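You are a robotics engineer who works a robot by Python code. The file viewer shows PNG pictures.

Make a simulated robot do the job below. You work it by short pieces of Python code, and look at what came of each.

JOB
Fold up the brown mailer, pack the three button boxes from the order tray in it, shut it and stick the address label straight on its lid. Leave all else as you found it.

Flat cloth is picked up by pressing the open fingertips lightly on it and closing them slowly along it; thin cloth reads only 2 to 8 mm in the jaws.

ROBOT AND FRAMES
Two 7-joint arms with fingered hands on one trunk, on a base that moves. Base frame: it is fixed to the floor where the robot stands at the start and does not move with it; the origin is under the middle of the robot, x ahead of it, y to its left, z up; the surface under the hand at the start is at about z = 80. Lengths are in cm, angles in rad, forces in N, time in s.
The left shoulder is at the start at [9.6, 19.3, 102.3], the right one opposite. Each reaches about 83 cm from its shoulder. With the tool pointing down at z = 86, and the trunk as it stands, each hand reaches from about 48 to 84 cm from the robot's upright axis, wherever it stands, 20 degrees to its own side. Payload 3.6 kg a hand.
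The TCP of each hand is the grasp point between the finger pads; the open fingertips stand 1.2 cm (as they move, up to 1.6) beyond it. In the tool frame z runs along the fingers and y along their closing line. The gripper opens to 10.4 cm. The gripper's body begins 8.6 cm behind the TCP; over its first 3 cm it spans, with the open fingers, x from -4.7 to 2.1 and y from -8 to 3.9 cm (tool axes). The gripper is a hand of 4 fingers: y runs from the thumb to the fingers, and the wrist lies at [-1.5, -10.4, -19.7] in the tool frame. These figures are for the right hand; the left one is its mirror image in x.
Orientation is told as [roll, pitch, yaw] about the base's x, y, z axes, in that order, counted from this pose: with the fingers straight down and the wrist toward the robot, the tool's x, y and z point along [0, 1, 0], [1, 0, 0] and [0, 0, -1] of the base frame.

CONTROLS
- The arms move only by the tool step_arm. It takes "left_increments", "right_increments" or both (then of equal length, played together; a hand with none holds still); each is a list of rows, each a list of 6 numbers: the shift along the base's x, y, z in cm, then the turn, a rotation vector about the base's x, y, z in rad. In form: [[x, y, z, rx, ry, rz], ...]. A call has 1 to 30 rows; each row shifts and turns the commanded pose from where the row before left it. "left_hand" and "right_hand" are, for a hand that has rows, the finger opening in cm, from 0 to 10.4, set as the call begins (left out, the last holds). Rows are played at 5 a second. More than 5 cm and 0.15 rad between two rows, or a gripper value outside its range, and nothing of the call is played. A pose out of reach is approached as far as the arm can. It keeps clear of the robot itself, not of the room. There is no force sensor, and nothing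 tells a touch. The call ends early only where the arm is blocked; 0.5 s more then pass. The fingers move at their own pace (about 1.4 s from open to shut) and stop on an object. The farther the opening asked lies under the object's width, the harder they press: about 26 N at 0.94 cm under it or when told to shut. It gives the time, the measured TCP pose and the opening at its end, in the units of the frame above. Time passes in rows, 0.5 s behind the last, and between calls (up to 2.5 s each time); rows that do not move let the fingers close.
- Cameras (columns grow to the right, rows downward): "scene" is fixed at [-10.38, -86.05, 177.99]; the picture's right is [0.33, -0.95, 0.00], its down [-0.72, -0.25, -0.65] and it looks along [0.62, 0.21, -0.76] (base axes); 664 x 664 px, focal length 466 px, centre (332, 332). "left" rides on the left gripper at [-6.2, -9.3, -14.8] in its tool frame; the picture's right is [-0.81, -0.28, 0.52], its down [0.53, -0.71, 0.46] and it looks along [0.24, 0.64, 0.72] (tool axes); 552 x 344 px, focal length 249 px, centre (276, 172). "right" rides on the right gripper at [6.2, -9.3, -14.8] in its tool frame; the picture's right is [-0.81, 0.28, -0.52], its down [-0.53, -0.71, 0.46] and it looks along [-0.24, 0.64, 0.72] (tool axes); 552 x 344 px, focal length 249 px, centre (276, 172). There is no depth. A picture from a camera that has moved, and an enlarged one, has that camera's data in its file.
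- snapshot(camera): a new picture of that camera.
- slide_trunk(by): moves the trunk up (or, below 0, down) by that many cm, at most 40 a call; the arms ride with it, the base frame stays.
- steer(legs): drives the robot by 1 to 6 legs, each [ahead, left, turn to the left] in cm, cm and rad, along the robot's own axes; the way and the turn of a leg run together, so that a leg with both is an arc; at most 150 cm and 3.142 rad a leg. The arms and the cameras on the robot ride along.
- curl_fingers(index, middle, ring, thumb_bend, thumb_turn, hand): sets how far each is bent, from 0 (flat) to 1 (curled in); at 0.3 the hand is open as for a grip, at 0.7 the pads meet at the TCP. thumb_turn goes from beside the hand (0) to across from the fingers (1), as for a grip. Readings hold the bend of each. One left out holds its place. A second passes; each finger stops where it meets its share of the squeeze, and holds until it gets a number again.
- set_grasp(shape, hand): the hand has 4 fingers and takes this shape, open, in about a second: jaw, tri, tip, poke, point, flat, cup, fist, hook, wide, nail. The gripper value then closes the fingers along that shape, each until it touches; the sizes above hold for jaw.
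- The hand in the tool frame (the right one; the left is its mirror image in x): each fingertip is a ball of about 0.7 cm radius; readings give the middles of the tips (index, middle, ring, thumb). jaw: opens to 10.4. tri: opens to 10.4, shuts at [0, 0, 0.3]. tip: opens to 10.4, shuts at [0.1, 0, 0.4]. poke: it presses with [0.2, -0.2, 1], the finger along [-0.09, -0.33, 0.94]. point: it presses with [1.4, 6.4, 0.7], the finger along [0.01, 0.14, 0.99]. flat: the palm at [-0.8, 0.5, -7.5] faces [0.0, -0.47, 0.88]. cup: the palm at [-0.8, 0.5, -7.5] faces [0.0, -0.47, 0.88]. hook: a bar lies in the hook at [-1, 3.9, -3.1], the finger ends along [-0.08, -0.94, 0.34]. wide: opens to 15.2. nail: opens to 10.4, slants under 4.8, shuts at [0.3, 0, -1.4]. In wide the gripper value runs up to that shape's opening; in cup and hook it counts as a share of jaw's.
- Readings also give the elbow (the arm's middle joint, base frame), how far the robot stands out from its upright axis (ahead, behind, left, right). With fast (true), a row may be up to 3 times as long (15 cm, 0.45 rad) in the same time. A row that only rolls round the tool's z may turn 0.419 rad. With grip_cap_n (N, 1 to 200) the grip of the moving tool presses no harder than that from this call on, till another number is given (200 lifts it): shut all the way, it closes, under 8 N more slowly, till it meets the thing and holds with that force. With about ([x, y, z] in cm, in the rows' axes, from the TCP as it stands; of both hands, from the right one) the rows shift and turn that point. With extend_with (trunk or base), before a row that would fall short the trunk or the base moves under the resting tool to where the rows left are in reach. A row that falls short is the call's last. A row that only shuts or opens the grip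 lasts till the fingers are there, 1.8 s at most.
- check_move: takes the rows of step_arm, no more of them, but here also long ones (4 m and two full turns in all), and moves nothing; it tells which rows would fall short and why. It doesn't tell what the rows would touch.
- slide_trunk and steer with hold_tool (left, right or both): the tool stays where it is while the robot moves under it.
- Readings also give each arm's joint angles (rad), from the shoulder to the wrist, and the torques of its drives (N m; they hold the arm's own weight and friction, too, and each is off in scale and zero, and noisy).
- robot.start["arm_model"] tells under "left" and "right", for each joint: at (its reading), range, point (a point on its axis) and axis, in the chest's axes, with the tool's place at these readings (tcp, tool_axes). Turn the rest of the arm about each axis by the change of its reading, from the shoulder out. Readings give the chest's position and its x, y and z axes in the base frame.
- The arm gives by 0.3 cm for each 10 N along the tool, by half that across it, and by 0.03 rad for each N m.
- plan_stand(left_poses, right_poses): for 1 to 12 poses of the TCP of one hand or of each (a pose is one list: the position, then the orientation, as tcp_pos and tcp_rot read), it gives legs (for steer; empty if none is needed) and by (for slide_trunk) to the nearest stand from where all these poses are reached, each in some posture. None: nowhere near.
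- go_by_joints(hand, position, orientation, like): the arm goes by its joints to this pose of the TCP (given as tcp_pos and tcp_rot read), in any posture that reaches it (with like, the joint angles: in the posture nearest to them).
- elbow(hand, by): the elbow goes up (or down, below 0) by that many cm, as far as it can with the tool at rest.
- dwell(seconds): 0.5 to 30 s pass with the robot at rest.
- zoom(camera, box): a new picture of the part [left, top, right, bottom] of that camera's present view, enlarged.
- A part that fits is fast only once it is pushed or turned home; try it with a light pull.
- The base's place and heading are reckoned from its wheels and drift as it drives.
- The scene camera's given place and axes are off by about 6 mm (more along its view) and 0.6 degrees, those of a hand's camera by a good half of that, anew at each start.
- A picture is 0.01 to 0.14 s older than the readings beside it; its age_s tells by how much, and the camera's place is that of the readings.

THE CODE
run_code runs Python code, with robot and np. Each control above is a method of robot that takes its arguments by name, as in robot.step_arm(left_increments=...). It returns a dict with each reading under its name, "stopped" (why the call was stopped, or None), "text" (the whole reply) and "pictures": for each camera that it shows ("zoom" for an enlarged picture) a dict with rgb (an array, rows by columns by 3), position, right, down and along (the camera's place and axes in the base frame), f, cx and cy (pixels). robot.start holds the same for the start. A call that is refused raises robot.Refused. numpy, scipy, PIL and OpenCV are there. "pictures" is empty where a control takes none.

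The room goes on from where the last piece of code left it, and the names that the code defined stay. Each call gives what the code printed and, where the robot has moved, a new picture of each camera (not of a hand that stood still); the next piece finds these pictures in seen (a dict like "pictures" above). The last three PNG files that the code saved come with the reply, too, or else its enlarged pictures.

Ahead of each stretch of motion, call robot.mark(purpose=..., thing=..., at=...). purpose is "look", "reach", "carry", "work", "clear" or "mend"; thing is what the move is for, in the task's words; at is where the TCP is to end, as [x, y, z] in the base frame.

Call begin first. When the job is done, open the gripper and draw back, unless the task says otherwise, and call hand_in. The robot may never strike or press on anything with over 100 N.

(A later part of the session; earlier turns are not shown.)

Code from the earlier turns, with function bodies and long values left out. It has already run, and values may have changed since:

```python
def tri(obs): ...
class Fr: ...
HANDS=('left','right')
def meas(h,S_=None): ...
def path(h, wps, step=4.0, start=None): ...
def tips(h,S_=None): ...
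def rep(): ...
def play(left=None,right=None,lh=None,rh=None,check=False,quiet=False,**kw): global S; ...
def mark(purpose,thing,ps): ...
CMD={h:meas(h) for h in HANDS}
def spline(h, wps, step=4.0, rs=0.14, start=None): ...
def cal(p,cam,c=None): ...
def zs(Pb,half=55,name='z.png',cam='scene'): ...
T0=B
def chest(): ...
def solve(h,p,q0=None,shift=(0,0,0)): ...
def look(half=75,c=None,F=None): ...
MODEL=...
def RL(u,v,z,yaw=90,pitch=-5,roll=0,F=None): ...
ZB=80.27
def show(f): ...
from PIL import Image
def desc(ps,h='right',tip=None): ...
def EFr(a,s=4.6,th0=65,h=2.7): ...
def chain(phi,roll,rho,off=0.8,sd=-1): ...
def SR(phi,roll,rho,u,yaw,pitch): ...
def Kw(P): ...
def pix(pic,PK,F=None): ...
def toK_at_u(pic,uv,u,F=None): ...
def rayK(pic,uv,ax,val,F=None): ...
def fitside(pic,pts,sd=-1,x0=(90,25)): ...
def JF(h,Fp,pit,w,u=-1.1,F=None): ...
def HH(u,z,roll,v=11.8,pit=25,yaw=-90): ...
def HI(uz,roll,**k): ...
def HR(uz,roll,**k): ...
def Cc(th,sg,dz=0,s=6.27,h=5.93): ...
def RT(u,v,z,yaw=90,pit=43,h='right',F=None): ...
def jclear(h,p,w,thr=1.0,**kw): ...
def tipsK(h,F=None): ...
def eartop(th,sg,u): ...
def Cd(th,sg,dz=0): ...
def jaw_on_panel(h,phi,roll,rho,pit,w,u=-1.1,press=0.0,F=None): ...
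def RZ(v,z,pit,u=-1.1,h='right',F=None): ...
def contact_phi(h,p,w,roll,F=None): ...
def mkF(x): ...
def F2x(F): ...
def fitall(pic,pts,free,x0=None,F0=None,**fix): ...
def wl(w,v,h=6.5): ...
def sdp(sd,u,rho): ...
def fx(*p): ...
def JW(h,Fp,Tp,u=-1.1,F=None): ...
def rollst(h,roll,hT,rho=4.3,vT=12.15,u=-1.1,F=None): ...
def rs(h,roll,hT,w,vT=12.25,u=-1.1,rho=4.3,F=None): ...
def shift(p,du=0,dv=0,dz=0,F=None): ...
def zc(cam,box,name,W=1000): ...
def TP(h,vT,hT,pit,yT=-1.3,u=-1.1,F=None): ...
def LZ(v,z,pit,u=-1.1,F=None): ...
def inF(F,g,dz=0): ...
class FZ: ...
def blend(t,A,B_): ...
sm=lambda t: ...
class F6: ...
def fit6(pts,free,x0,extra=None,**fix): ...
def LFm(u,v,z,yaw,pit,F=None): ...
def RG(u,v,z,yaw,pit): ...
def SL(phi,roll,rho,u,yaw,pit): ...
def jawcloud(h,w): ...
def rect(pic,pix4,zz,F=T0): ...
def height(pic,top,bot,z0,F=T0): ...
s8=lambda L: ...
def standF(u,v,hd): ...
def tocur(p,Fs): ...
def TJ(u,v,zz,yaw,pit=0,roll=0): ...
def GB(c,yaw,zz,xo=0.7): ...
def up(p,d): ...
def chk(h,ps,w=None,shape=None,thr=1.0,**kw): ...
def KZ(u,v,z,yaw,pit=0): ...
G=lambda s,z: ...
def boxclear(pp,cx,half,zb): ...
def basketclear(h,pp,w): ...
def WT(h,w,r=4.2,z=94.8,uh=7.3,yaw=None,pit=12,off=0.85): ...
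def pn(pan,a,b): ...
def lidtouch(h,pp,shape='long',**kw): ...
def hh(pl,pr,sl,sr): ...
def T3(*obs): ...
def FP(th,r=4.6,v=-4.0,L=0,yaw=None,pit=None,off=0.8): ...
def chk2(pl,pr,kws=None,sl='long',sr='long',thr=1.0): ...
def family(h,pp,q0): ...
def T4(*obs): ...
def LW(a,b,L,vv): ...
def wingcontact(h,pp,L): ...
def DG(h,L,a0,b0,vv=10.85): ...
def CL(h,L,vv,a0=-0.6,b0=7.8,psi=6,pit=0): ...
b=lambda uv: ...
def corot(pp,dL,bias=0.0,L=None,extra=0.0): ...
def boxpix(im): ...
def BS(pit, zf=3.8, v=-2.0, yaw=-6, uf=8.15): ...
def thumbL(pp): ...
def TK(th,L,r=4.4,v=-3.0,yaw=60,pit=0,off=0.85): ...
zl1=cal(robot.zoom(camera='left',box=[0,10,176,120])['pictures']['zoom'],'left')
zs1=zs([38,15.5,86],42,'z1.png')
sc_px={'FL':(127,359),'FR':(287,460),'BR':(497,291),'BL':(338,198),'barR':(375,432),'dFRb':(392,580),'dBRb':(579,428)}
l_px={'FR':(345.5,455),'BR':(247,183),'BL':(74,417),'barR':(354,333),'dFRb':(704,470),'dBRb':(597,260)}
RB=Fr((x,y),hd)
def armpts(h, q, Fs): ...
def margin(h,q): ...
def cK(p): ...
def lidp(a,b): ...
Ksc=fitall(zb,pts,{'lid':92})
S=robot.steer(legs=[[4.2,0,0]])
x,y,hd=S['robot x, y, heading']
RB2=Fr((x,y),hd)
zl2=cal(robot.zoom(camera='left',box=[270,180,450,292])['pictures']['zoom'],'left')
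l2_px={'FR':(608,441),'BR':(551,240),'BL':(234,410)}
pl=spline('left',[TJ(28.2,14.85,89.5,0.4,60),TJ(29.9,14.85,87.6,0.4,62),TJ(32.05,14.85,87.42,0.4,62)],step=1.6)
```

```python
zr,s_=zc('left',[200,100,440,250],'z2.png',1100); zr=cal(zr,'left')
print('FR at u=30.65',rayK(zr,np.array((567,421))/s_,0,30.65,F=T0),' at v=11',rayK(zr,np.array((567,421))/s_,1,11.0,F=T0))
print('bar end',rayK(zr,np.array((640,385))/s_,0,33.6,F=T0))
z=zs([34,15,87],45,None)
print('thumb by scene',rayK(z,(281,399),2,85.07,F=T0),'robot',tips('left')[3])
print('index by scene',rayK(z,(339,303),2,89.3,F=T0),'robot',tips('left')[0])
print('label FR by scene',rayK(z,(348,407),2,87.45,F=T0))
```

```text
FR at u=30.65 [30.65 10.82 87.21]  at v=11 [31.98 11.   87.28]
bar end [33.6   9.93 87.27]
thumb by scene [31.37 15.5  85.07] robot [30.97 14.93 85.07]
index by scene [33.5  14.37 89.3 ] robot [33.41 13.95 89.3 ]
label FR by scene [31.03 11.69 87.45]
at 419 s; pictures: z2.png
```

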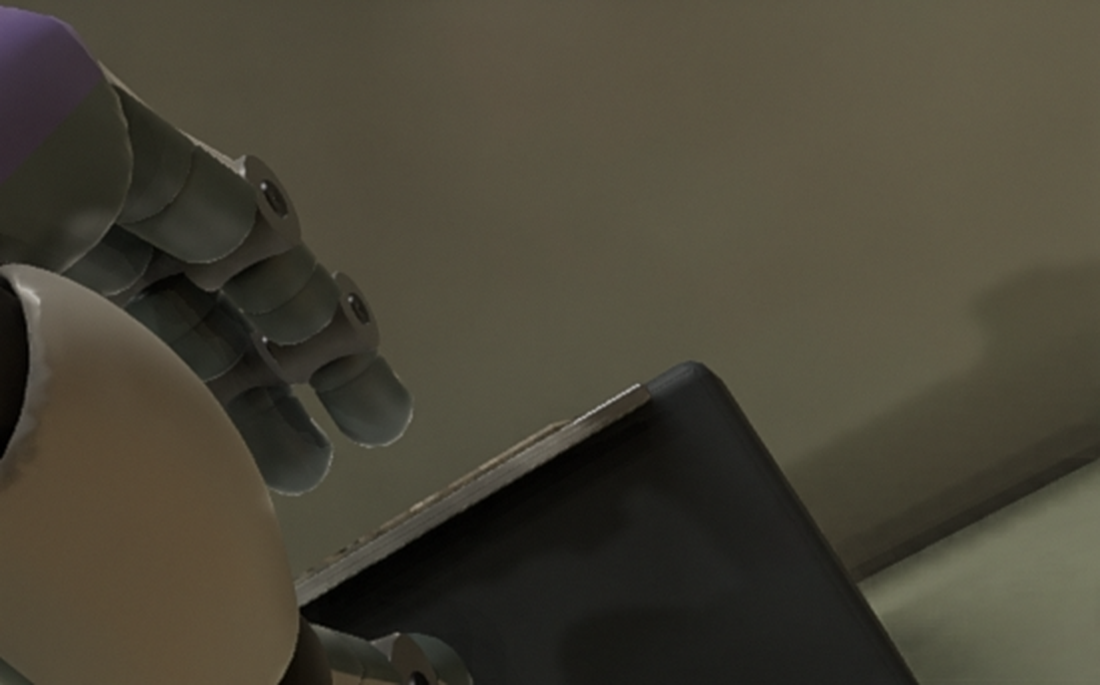

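```python
g=TJ(32.55,14.95,87.42,0.4,62)
mark('reach','address label',[g])
play(left=[g],quiet=True)
play(left=[g],lh=0,grip_cap_n=10)
print(S['left_fingertips'],tips('left'))
zc('left',[200,100,440,250],'z2.png',1100)
zs([34,15,87],45,'z1.png');
```

```text
t 422.0 stopped None
left tri open 0.21 tcp [32.47 15.02 87.71] err [-0.08  0.07  0.29] rerr [ 0.11  0.29 -0.24] elb [-15.28  26.41  97.89]
   idx [33.23 14.1  88.24] thb [32.3  15.03 86.97] tool [-0.92, 0.83, 0.41] [0.01, -0.73, 0.2] q [ 1.76  0.31 -1.52  0.69 -0.93 -0.69  2.36]
right fingers open 9.14 tcp [ -7.95 -27.1   92.45] err [-0.06  0.01 -0.02] rerr [ 0.13 -0.11 -0.32] elb [-34.57 -44.81 110.03]
   idx [ -5.05 -17.43  92.41] thb [ -8.28 -27.62  92.55] tool [1.22, 9.69, -2.53] [0.09, -0.62, 0.06] q [ 2.15  1.15 -1.43  1.79  1.83 -1.4  -0.61]
[[-0.92, 0.83, 0.41], [0.84, 0.82, 0.36], [2.49, -0.69, -5.56], [0.01, -0.73, 0.2]] [[33.23 14.1  88.24]
 [33.17 15.86 88.26]
 [27.24 17.49 89.74]
 [32.3  15.03 86.97]]
at 422 s; pictures: scene, left, z2.png, z1.png
```

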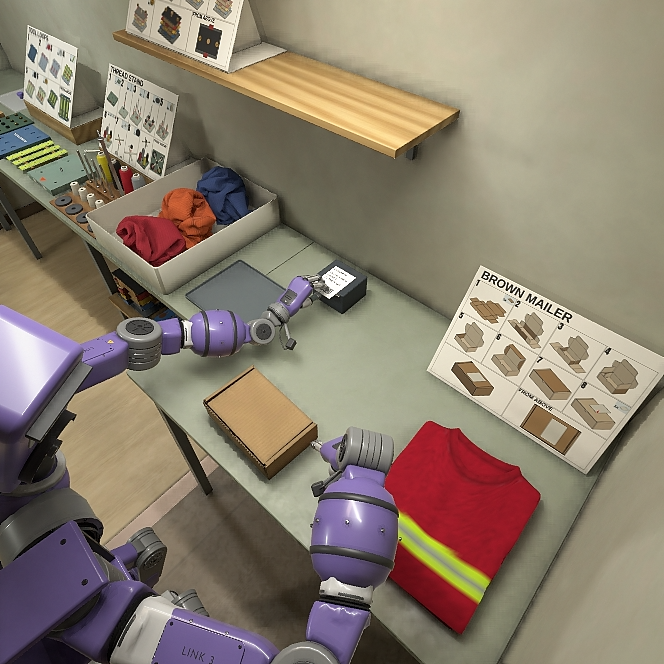

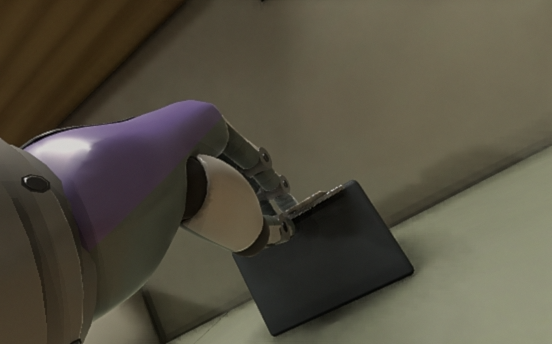

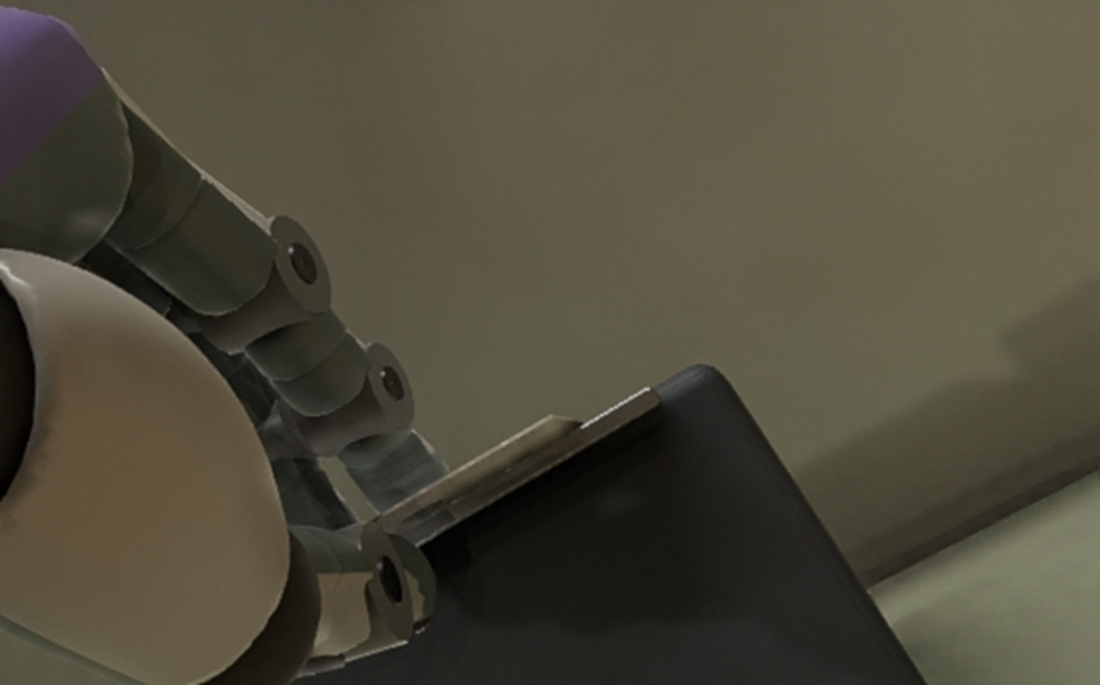

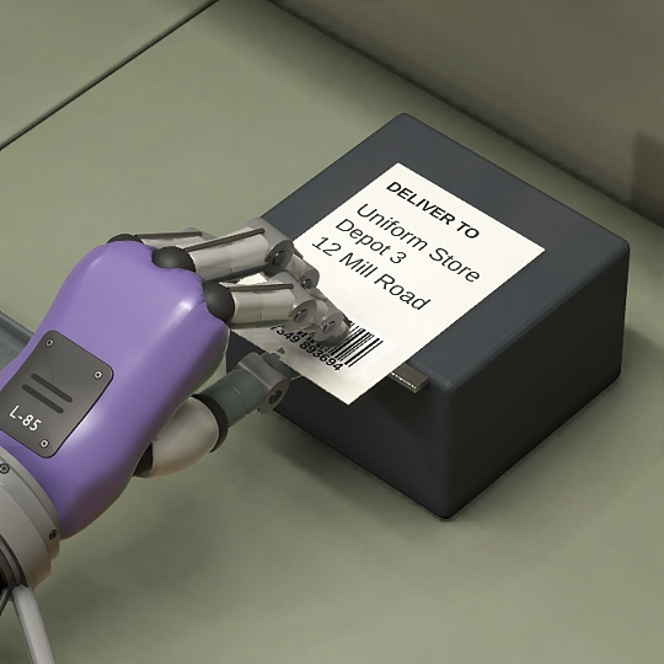

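```python
pl=path('left',[TJ(32.3,14.95,90.6,0.4,62)],step=0.8)
mark('carry','address label',pl)
play(left=pl)
print(S['left_fingertips'],tips('left'))
zc('left',[200,130,440,280],'z2.png',1100)
zs([34,15,87],45,'z1.png');
```

```text
t 423.3 stopped None
left tri open 0.12 tcp [32.36 14.87 90.73] err [ 0.06 -0.08  0.13] rerr [ 0.13  0.41 -0.19] elb [-14.98  28.16  99.54]
   idx [32.95 13.95 91.04] thb [32.28 14.85 90.22] tool [-0.92, 0.55, 0.37] [-0.02, -0.49, 0.17] q [ 1.8   0.38 -1.52  0.83 -0.8  -0.7   2.22]
right fingers open 9.14 tcp [ -7.96 -27.1   92.45] err [-0.07  0.01 -0.02] rerr [ 0.13 -0.11 -0.32] elb [-34.4  -44.82 110.04]
   idx [ -5.06 -17.44  92.41] thb [ -8.29 -27.63  92.55] tool [1.22, 9.69, -2.53] [0.09, -0.62, 0.06] q [ 2.15  1.15 -1.43  1.79  1.83 -1.39 -0.61]
[[-0.92, 0.55, 0.37], [0.86, 0.62, 0.28], [2.52, -0.4, -6.44], [-0.02, -0.49, 0.17]] [[32.95 13.95 91.04]
 [32.9  15.73 91.14]
 [26.5  17.36 93.45]
 [32.28 14.85 90.22]]
at 423 s; pictures: scene, left, z2.png, z1.png
```

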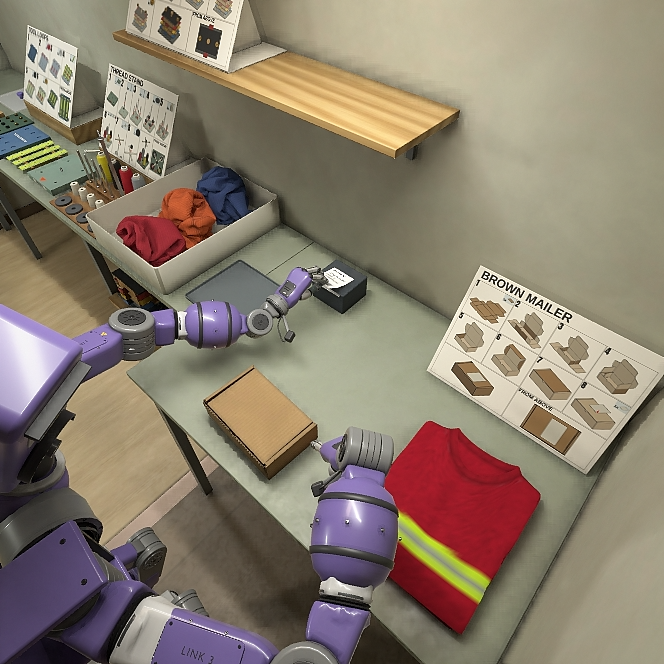

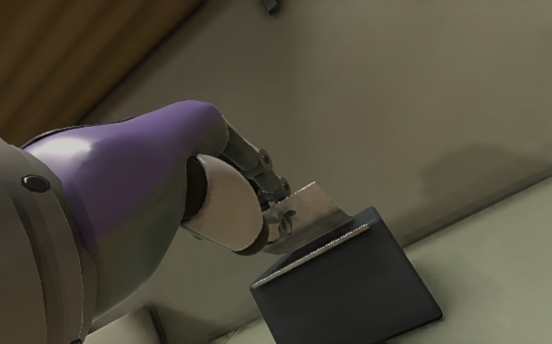

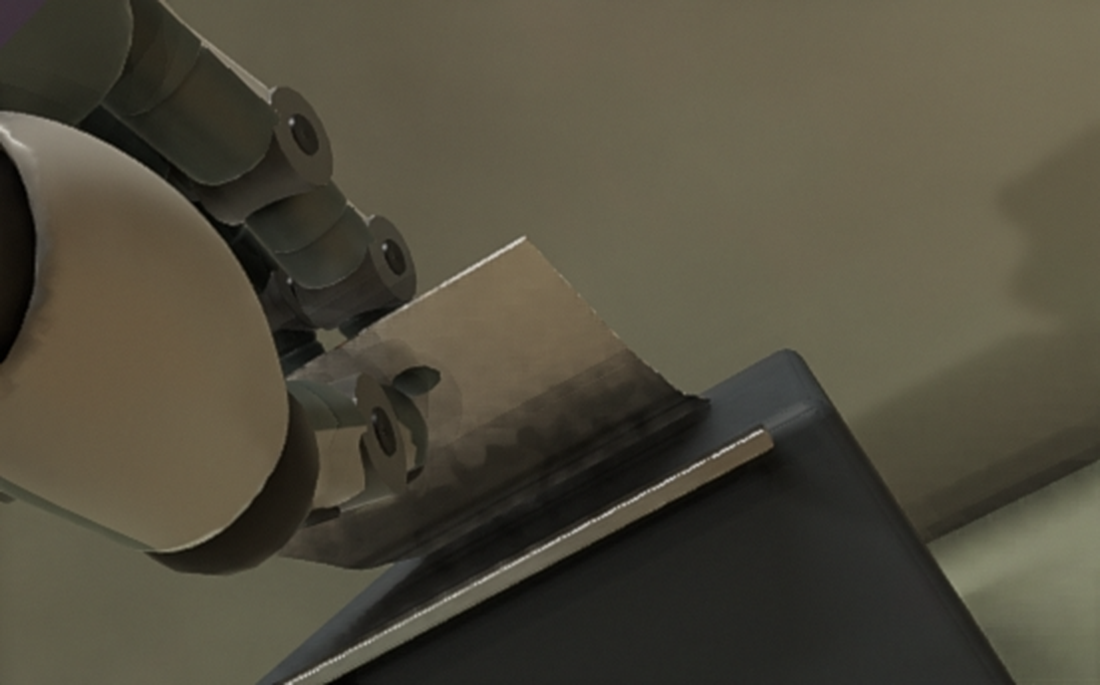

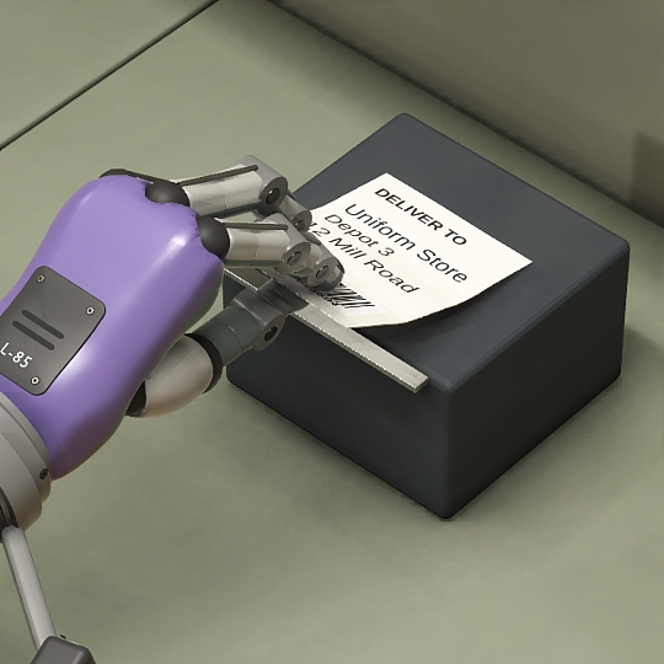

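```python
pl=spline('left',[TJ(32.3,14.95,95,0.4,65),TJ(30.5,14.5,99.5,0,71),TJ(24,12.5,101,-1,76)],step=2.2)
chk('left',pl,w=0.5,thr=2.5)
mark('carry','address label',pl)
play(left=pl)
print(S['left_fingertips'],tips('left'))
zc('left',[200,130,520,330],'z2.png',1100)
zs([26,13,97],50,'z1.png');
```

```text
0 [36.6 17.5 92.7] e 0.03 q [ 1.82  0.4  -1.52  0.87 -0.8  -0.73  2.2 ] elb [-15.  29. 100.] ({}, 6.7)
1 [36.6 17.5 94.7] e 0.03 q [ 1.84  0.42 -1.51  0.91 -0.78 -0.74  2.17] elb [-15.  30. 101.] ({}, 8.2)
2 [36.3 17.4 96.8] e 0.04 q [ 1.85  0.44 -1.5   0.96 -0.79 -0.76  2.16] elb [-15.  30. 101.] ({}, 9.4)
3 [35.4 17.2 98.8] e 0.0 q [ 1.86  0.47 -1.5   1.05 -0.8  -0.81  2.13] elb [-15.  31. 101.] ({}, 10.5)
4 [34.3 16.8 99.8] e 0.0 q [ 1.86  0.5  -1.49  1.12 -0.81 -0.86  2.12] elb [-15.  32. 101.] ({}, 10.7)
5 [ 32.8  16.3 100.4] e 0.0 q [ 1.85  0.54 -1.49  1.22 -0.81 -0.91  2.09] elb [-16.  33. 101.] ({}, 10.7)
6 [ 30.8  15.5 100.8] e 0.0 q [ 1.83  0.58 -1.49  1.33 -0.82 -0.98  2.05] elb [-16.  34. 101.] ({}, 10.6)
7 [ 28.5  14.6 101. ] e 0.0 q [ 1.81  0.61 -1.5   1.44 -0.83 -1.05  2.02] elb [-17.  35. 101.] ({}, 10.2)
t 425.4 stopped None
left tri open 0.08 tcp [ 23.93  12.46 101.06] err [-0.07 -0.04  0.06] rerr [0.07 0.08 0.03] elb [-16.9   35.34 100.43]
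   idx [ 24.42  11.57 101.43] thb [ 23.98  12.44 100.54] tool [-0.88, 0.48, 0.4] [-0.02, -0.49, 0.17] q [ 1.82  0.62 -1.49  1.45 -0.83 -1.04  2.01]
right fingers open 9.14 tcp [ -7.96 -27.09  92.45] err [-0.07  0.02 -0.02] rerr [ 0.13 -0.11 -0.32] elb [-34.51 -44.92 110.29]
   idx [ -5.07 -17.43  92.41] thb [ -8.29 -27.62  92.55] tool [1.22, 9.69, -2.53] [0.09, -0.62, 0.06] q [ 2.15  1.15 -1.43  1.79  1.83 -1.4  -0.61]
[[-0.88, 0.48, 0.4], [0.86, 0.62, 0.28], [2.5, -0.38, -6.63], [-0.02, -0.49, 0.17]] [[ 24.42  11.57 101.43]
 [ 24.37  13.31 101.59]
 [ 17.45  15.07 102.31]
 [ 23.98  12.44 100.54]]
at 425 s; pictures: scene, left, z2.png, z1.png
```

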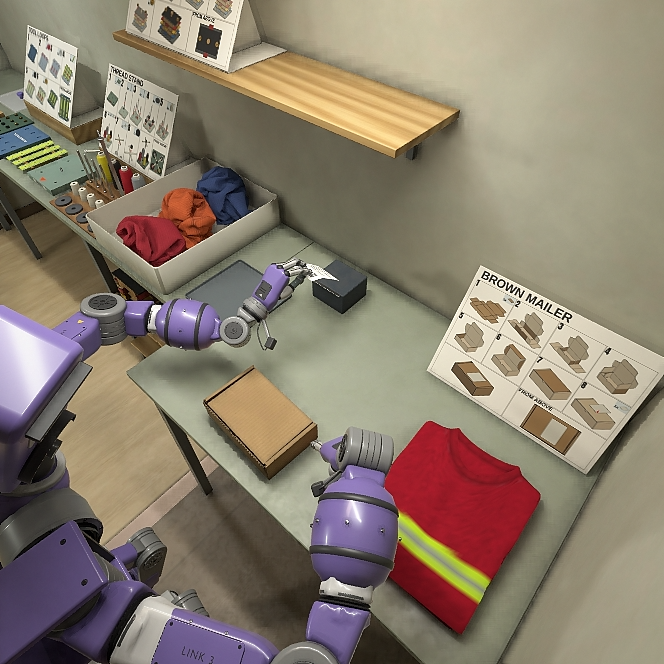

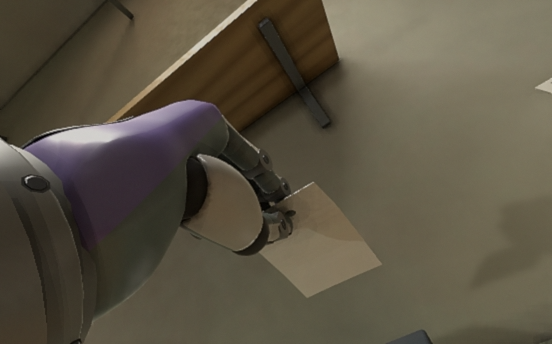

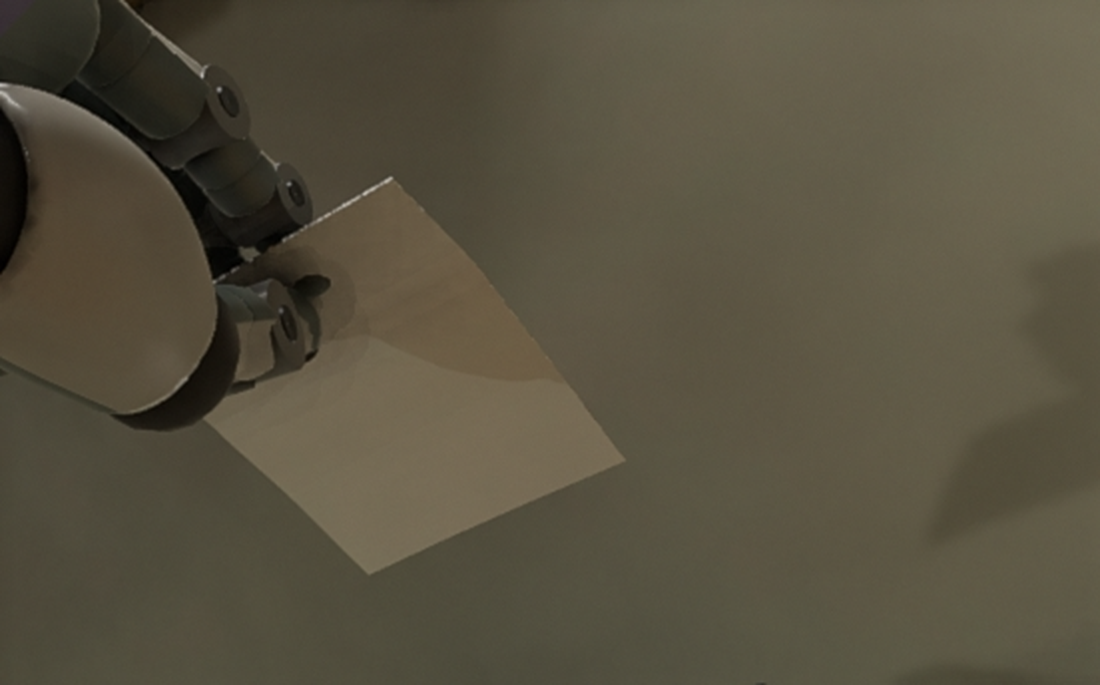

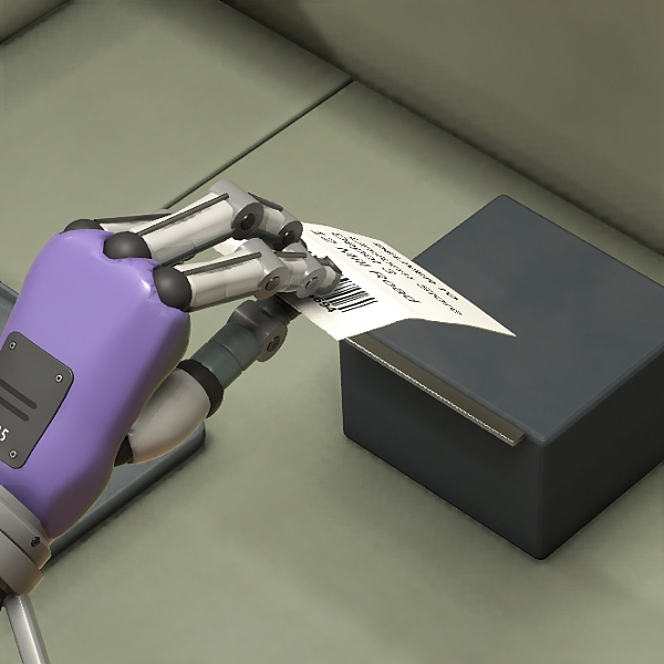

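```python
zr,s_=zc('left',[200,130,520,330],'z2.png',1100); zr=cal(zr,'left')
z=zs([26,13,97],50,None)
OFF=np.array([0.25,0.5,0])   # scene reads this much more than the robot frame
def scfix(p,off=None):
    q=dict(p); q['position']=np.array(p['position'])-T0.R@(OFF if off is None else off); return q
zf=scfix(z)
pm=meas('left'); LC={}
for k,a,b in [('FR',(337,341),(392,178)),('BR',(515,335),(626,460)),('BL',(357,233),(369,574)),('kink',(408,318),(468,255))]:
    X,e=tri([(zf,*a),(zr,b[0]/s_,b[1]/s_)]); LC[k]=X
    print(k,np.round(T0.l(X),2),np.round(e,2),'rel tcp',np.round(T0.l(X)-T0.l(pm[0]),2),'tool',np.round(pm[1].T@(X-pm[0]),2))
print(np.linalg.norm(LC['BR']-LC['BL']),np.linalg.norm(LC['BR']-LC['FR']))
```

```text
FR [ 22.28   8.79 101.4 ] [0.11 0.11] rel tcp [-1.65 -3.67  0.34] tool [-3.7  -0.05 -1.63]
BR [31.55  8.39 95.48] [0.12 0.12] rel tcp [ 7.61 -4.07 -5.58] tool [-3.95 -3.54  8.81]
BL [31.5  16.18 95.88] [0.63 0.63] rel tcp [ 7.56  3.72 -5.18] tool [ 3.84 -3.21  8.54]
kink [ 25.74   8.6  100.31] [0.05 0.05] rel tcp [ 1.81 -3.87 -0.75] tool [-3.84 -0.27  2.  ]
7.8035245164519935 11.00547955446985
at 425 s; pictures: z2.png
```

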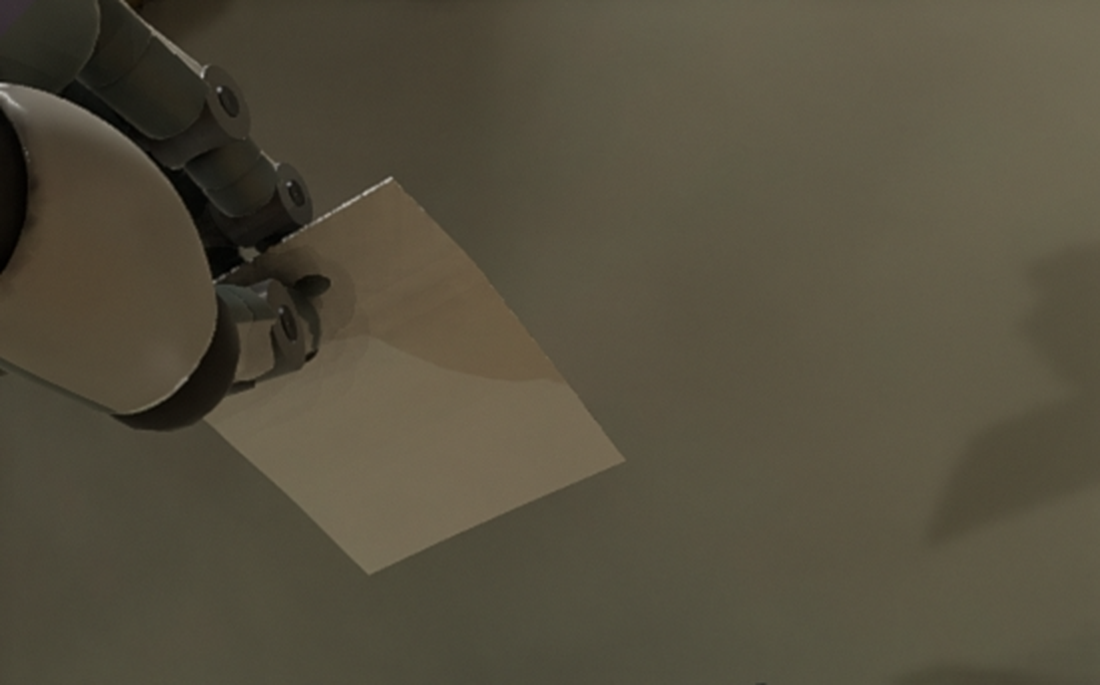

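```python
x,y,hd=S['robot x, y, heading']; RB=Fr((x,y),hd); cp,cr=chest()
K=mkF(np.array(F2x(Ksc))-np.array([0.2,0.45,0])); print('K',np.round(F2x(K),2))
qL=np.array(S['left_joint angles']); qR=np.array(S['right_joint angles'])
for st in [(-62,3,-5.2),(-66,3,-5.2),(-66,-2,-5.2),(-70,0,-5.2),(-70,-5,-5.2)]:
    Fs=standF(*st); print('stand',st)
    for h,q0,name,pp in [('left',qL,'pre76',KZ(-1.9,-2.1,13.5,0,76)),('left',qL,'place72',KZ(-3.9,-2.1,9.5,0,72)),('left',qL,'back72',KZ(-10,-2.1,10.5,0,72)),
                    ('right',qR,'pin',RL(4,-2.1,ZB+6.3,80,-30)),('right',qR,'farL',RL(5,1,ZB+6.3,70,-30)),('right',qR,'near',RL(-5,-5,ZB+6.3,70,-30))]:
        q,e,el=solve(h,tocur(pp,Fs),q0); A=armpts(h,q,Fs)
        print('  ',name,'e',round(e,2),'q',np.round(q,2),'elb',np.round(A[3],0),'wr',np.round(A[5],1),'minmarg',margin(h,q).min())
```

```text
K [-5.84 -0.63 -3.49]
stand (-62, 3, -5.2)
   pre76 e 0.02 q [ 1.54  0.4  -1.68  2.   -1.05 -1.7   1.58] elb [-27.  29.  92.] wr [-29.4   0.2  88.4] minmarg 0.31
   place72 e 0.03 q [ 1.47  0.4  -1.72  2.   -1.06 -1.73  1.6 ] elb [-28.  29.  90.] wr [-31.7   0.4  85.9] minmarg 0.28
   back72 e 0.02 q [ 1.42  0.37 -1.79  2.16 -1.18 -1.86  1.46] elb [-29.  28.  89.] wr [-37.8   0.7  86.9] minmarg 0.14
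   pin e 0.02 q [ 2.18  0.35 -1.55  1.11  1.66 -1.52 -0.67] elb [-26. -28. 110.] wr [ -1.4 -12.  111.6] minmarg 0.49
   farL e 0.04 q [ 2.19  0.3  -1.56  1.11  1.65 -1.5  -0.43] elb [-25. -26. 111.] wr [ -1.9  -8.9 111.6] minmarg 0.51
   near e 0.02 q [ 2.19  0.68 -1.55  1.74  1.63 -1.49 -0.19] elb [-31. -36. 110.] wr [-12.2 -14.3 111.6] minmarg 0.52
stand (-66, 3, -5.2)
   pre76 e 0.0 q [ 1.57  0.4  -1.64  1.89 -1.   -1.61  1.66] elb [-30.  29.  93.] wr [-29.4   0.2  88.4] minmarg 0.4
   place72 e 0.01 q [ 1.51  0.4  -1.68  1.9  -1.   -1.64  1.67] elb [-31.  29.  91.] wr [-31.7   0.3  85.9] minmarg 0.37
   back72 e 0.0 q [ 1.47  0.4  -1.74  2.08 -1.09 -1.78  1.54] elb [-32.  29.  90.] wr [-37.8   0.7  86.9] minmarg 0.23
   pin e 0.03 q [ 2.18  0.18 -1.55  0.74  1.67 -1.53 -0.87] elb [-28. -22. 110.] wr [ -1.5 -12.  111.6] minmarg 0.47
   farL e 0.05 q [ 2.18  0.13 -1.56  0.75  1.65 -1.51 -0.63] elb [-28. -21. 110.] wr [ -1.9  -8.9 111.6] minmarg 0.5
   near e 0.02 q [ 2.18  0.59 -1.55  1.54  1.64 -1.49 -0.3 ] elb [-33. -34. 110.] wr [-12.2 -14.3 111.6] minmarg 0.51
stand (-66, -2, -5.2)
   pre76 e 0.0 q [ 1.56  0.56 -1.64  2.   -1.02 -1.58  1.71] elb [-31.  29.  94.] wr [-29.4   0.2  88.4] minmarg 0.43
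   place72 e 0.01 q [ 1.5   0.56 -1.67  2.01 -1.03 -1.61  1.72] elb [-33.  29.  92.] wr [-31.7   0.3  85.9] minmarg 0.4
   back72 e 0.0 q [ 1.45  0.57 -1.74  2.19 -1.12 -1.74  1.59] elb [-34.  29.  91.] wr [-37.8   0.7  86.9] minmarg 0.27
   pin e 0.01 q [ 2.18  0.05 -1.55  0.65  1.67 -1.53 -0.83] elb [-28. -23. 110.] wr [ -1.4 -12.  111.6] minmarg 0.46
   farL e 0.03 q [ 2.19 -0.01 -1.56  0.62  1.66 -1.51 -0.62] elb [-28. -21. 111.] wr [ -1.8  -8.9 111.6] minmarg 0.39
   near e 0.0 q [ 2.19  0.47 -1.56  1.51  1.63 -1.48 -0.21] elb [-31. -36. 111.] wr [-12.2 -14.3 111.6] minmarg 0.52
stand (-70, 0, -5.2)
   pre76 e 0.04 q [ 1.6   0.48 -1.61  1.83 -0.97 -1.5   1.76] elb [-34.  28.  94.] wr [-29.4   0.2  88.4] minmarg 0.51
   place72 e 0.0 q [ 1.54  0.48 -1.64  1.85 -0.97 -1.53  1.77] elb [-35.  28.  93.] wr [-31.7   0.3  85.9] minmarg 0.47
   back72 e 0.01 q [ 1.5   0.51 -1.69  2.06 -1.04 -1.67  1.64] elb [-36.  29.  92.] wr [-37.8   0.7  86.9] minmarg 0.34
   pin e 1.91 q [ 2.19 -0.16 -1.57  0.13  1.7  -1.53 -1.14] elb [-32. -15. 110.] wr [ -3.5 -12.3 111.5] minmarg 0.09
   farL e 1.94 q [ 2.18 -0.24 -1.56  0.05  1.67 -1.52 -0.96] elb [-33. -12. 110.] wr [ -4.1  -9.3 111.5] minmarg 0.02
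   near e 0.0 q [ 2.19  0.42 -1.56  1.29  1.64 -1.49 -0.38] elb [-35. -33. 110.] wr [-12.2 -14.3 111.6] minmarg 0.51
stand (-70, -5, -5.2)
   pre76 e 0.05 q [ 1.59  0.64 -1.61  1.92 -0.99 -1.46  1.82] elb [-36.  28.  95.] wr [-29.4   0.2  88.4] minmarg 0.55
   place72 e 0.0 q [ 1.53  0.64 -1.64  1.94 -0.99 -1.49  1.82] elb [-37.  28.  94.] wr [-31.7   0.3  85.9] minmarg 0.51
   back72 e 0.04 q [ 1.48  0.68 -1.69  2.15 -1.06 -1.62  1.7 ] elb [-38.  29.  93.] wr [-37.8   0.7  86.9] minmarg 0.37
   pin e 2.49 q [ 2.18 -0.11 -1.56  0.38  1.68 -1.5  -0.94] elb [-32. -21. 110.] wr [ -4.5 -12.6 111.5] minmarg 0.29
   farL e 2.8 q [ 2.18 -0.17 -1.56  0.35  1.66 -1.48 -0.73] elb [-32. -19. 110.] wr [ -5.1  -9.8 111.4] minmarg 0.23
   near e 0.02 q [ 2.19  0.3  -1.56  1.24  1.64 -1.49 -0.31] elb [-33. -34. 111.] wr [-12.2 -14.3 111.6] minmarg 0.52
at 425 s; pictures: none, as the robot has not moved
```

```python
goal=KZ(-1.9,-2.1,14.6,-1,76)
mark('carry','address label',[goal])
x,y,hd=S['robot x, y, heading']; RBo=Fr((x,y),hd)
S=robot.steer(legs=[[-9,-1.3,0]])
x,y,hd=S['robot x, y, heading']; RB=Fr((x,y),hd); print(np.round(F2x(RB),2),S['stopped'])
for h in HANDS: CMD[h]=(RB.w(RBo.l(CMD[h][0])),RB.R@RBo.R.T@CMD[h][1])
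rep()
pl=spline('left',[KZ(9,4,19.5,0,76),KZ(0.5,-1.2,16.8,-1,76),goal],step=3.0)
chk('left',pl,w=0.5,thr=2.5)
MODEL['jaw']=jawcloud('left',0.5)
print([hh(p,CMD['right'],'jaw','lt') for p in pl])
r=play(left=pl,check=True)
```

```text
[-62.71   3.09  -5.2 ] None
t 427.0 stopped None
left tri open 0.08 tcp [ 14.94  11.99 101.13] err [-0.39  0.07  0.13] rerr [ 0.08  0.02 -0.03] elb [-25.88  35.03 100.44]
   idx [ 15.34  11.08 101.53] thb [ 14.99  11.97 100.61] tool [-0.91, 0.49, 0.31] [-0.02, -0.49, 0.17] q [ 1.82  0.62 -1.49  1.45 -0.83 -1.04  2.02]
right fingers open 9.14 tcp [-17.06 -27.62  92.54] err [-0.5   0.07  0.07] rerr [ 0.26 -0.23 -0.42] elb [-43.73 -45.38 109.86]
   idx [-14.15 -17.96  92.53] thb [-17.39 -28.14  92.64] tool [1.22, 9.69, -2.53] [0.09, -0.62, 0.06] q [ 2.16  1.15 -1.43  1.79  1.83 -1.4  -0.61]
0 [ 18.3  11.7 100.9] e 0.0 q [ 1.8   0.6  -1.5   1.52 -0.81 -1.11  1.96] elb [-26.  35. 100.] ({}, 10.2)
1 [ 16.2   9.7 100.8] e 0.0 q [ 1.79  0.6  -1.5   1.6  -0.8  -1.17  1.9 ] elb [-26.  34. 100.] ({}, 10.0)
2 [ 14.    7.8 100.5] e 0.0 q [ 1.77  0.59 -1.51  1.68 -0.8  -1.23  1.85] elb [-26.  34.  99.] ({}, 9.7)
3 [ 11.8   6.  100.2] e 0.0 q [ 1.75  0.57 -1.52  1.75 -0.81 -1.3   1.8 ] elb [-26.  34.  99.] ({}, 9.4)
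4 [ 9.6  4.4 99.9] e 0.0 q [ 1.73  0.56 -1.53  1.82 -0.82 -1.36  1.76] elb [-26.  33.  98.] ({}, 9.1)
5 [ 7.2  2.8 99.4] e 0.0 q [ 1.71  0.53 -1.55  1.88 -0.84 -1.43  1.71] elb [-26.  33.  97.] ({}, 8.7)
6 [ 4.7  1.2 98.8] e 0.0 q [ 1.68  0.5  -1.57  1.93 -0.87 -1.49  1.67] elb [-26.  32.  96.] ({}, 8.6)
7 [ 2.3 -0.2 97.9] e 0.0 q [ 1.65  0.47 -1.59  1.97 -0.91 -1.56  1.63] elb [-26.  31.  95.] ({}, 8.8)
8 [ 0.1 -1.4 96.8] e 0.0 q [ 1.62  0.44 -1.62  2.   -0.95 -1.61  1.6 ] elb [-27.  30.  94.] ({}, 9.1)
9 [-1.9 -2.1 94.9] e 0.0 q [ 1.57  0.41 -1.66  2.   -1.01 -1.66  1.6 ] elb [-27.  29.  93.] ({}, 9.1)
[20.1, 17.7, 15.6, 13.7, 12.2, 11.3, 10.8, 11.1, 11.9, 13.2]
10 rows: every row is in reach
left fingertips at the last pose, as now bent (base frame): [[32.6, -53.9, 95.4], [33.5, -52.2, 95.5], [28.1, -47.6, 96.2], [32.8, -52.9, 94.5]]
at 427 s; pictures: scene, right, left
```

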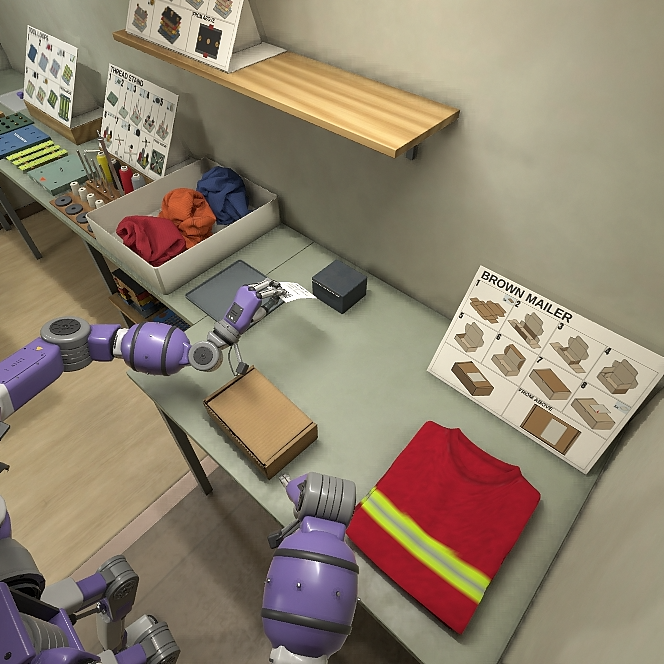

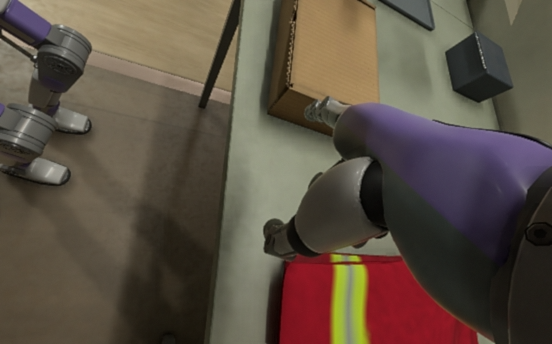

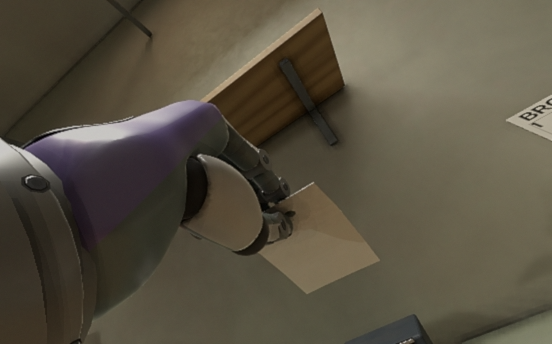

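```python
mark('carry','address label',pl)
play(left=pl)
zb=look(62); Image.fromarray(zb['rgb']).resize((1328,1328),Image.LANCZOS).save('z1.png')
zr,s_=zc('left',[200,150,512,344],'z2.png',1104); zr=cal(zr,'left')
zq,s_q=zc('right',[240,0,440,125],'z3.png',1104); zq=cal(zq,'right')
```

```text
t 429.9 stopped None
left tri open 0.08 tcp [-8.35 -2.44 94.98] err [-0.49  0.17  0.11] rerr [0.08 0.08 0.03] elb [-27.64  29.2   92.51]
   idx [-8.   -3.38 95.38] thb [-8.26 -2.46 94.33] tool [-0.91, 0.49, 0.31] [-0.01, -0.61, 0.25] q [ 1.55  0.41 -1.65  2.01 -1.02 -1.66  1.58]
right fingers open 9.14 tcp [-17.16 -27.47  92.55] err [-0.59  0.21  0.08] rerr [ 0.26 -0.23 -0.42] elb [-43.73 -45.38 109.86]
   idx [-14.25 -17.81  92.54] thb [-17.49 -28.    92.65] tool [1.22, 9.69, -2.53] [0.09, -0.62, 0.06] q [ 2.15  1.15 -1.43  1.79  1.83 -1.4  -0.61]
at 430 s; pictures: scene, left, z1.png, z2.png, z3.png
```

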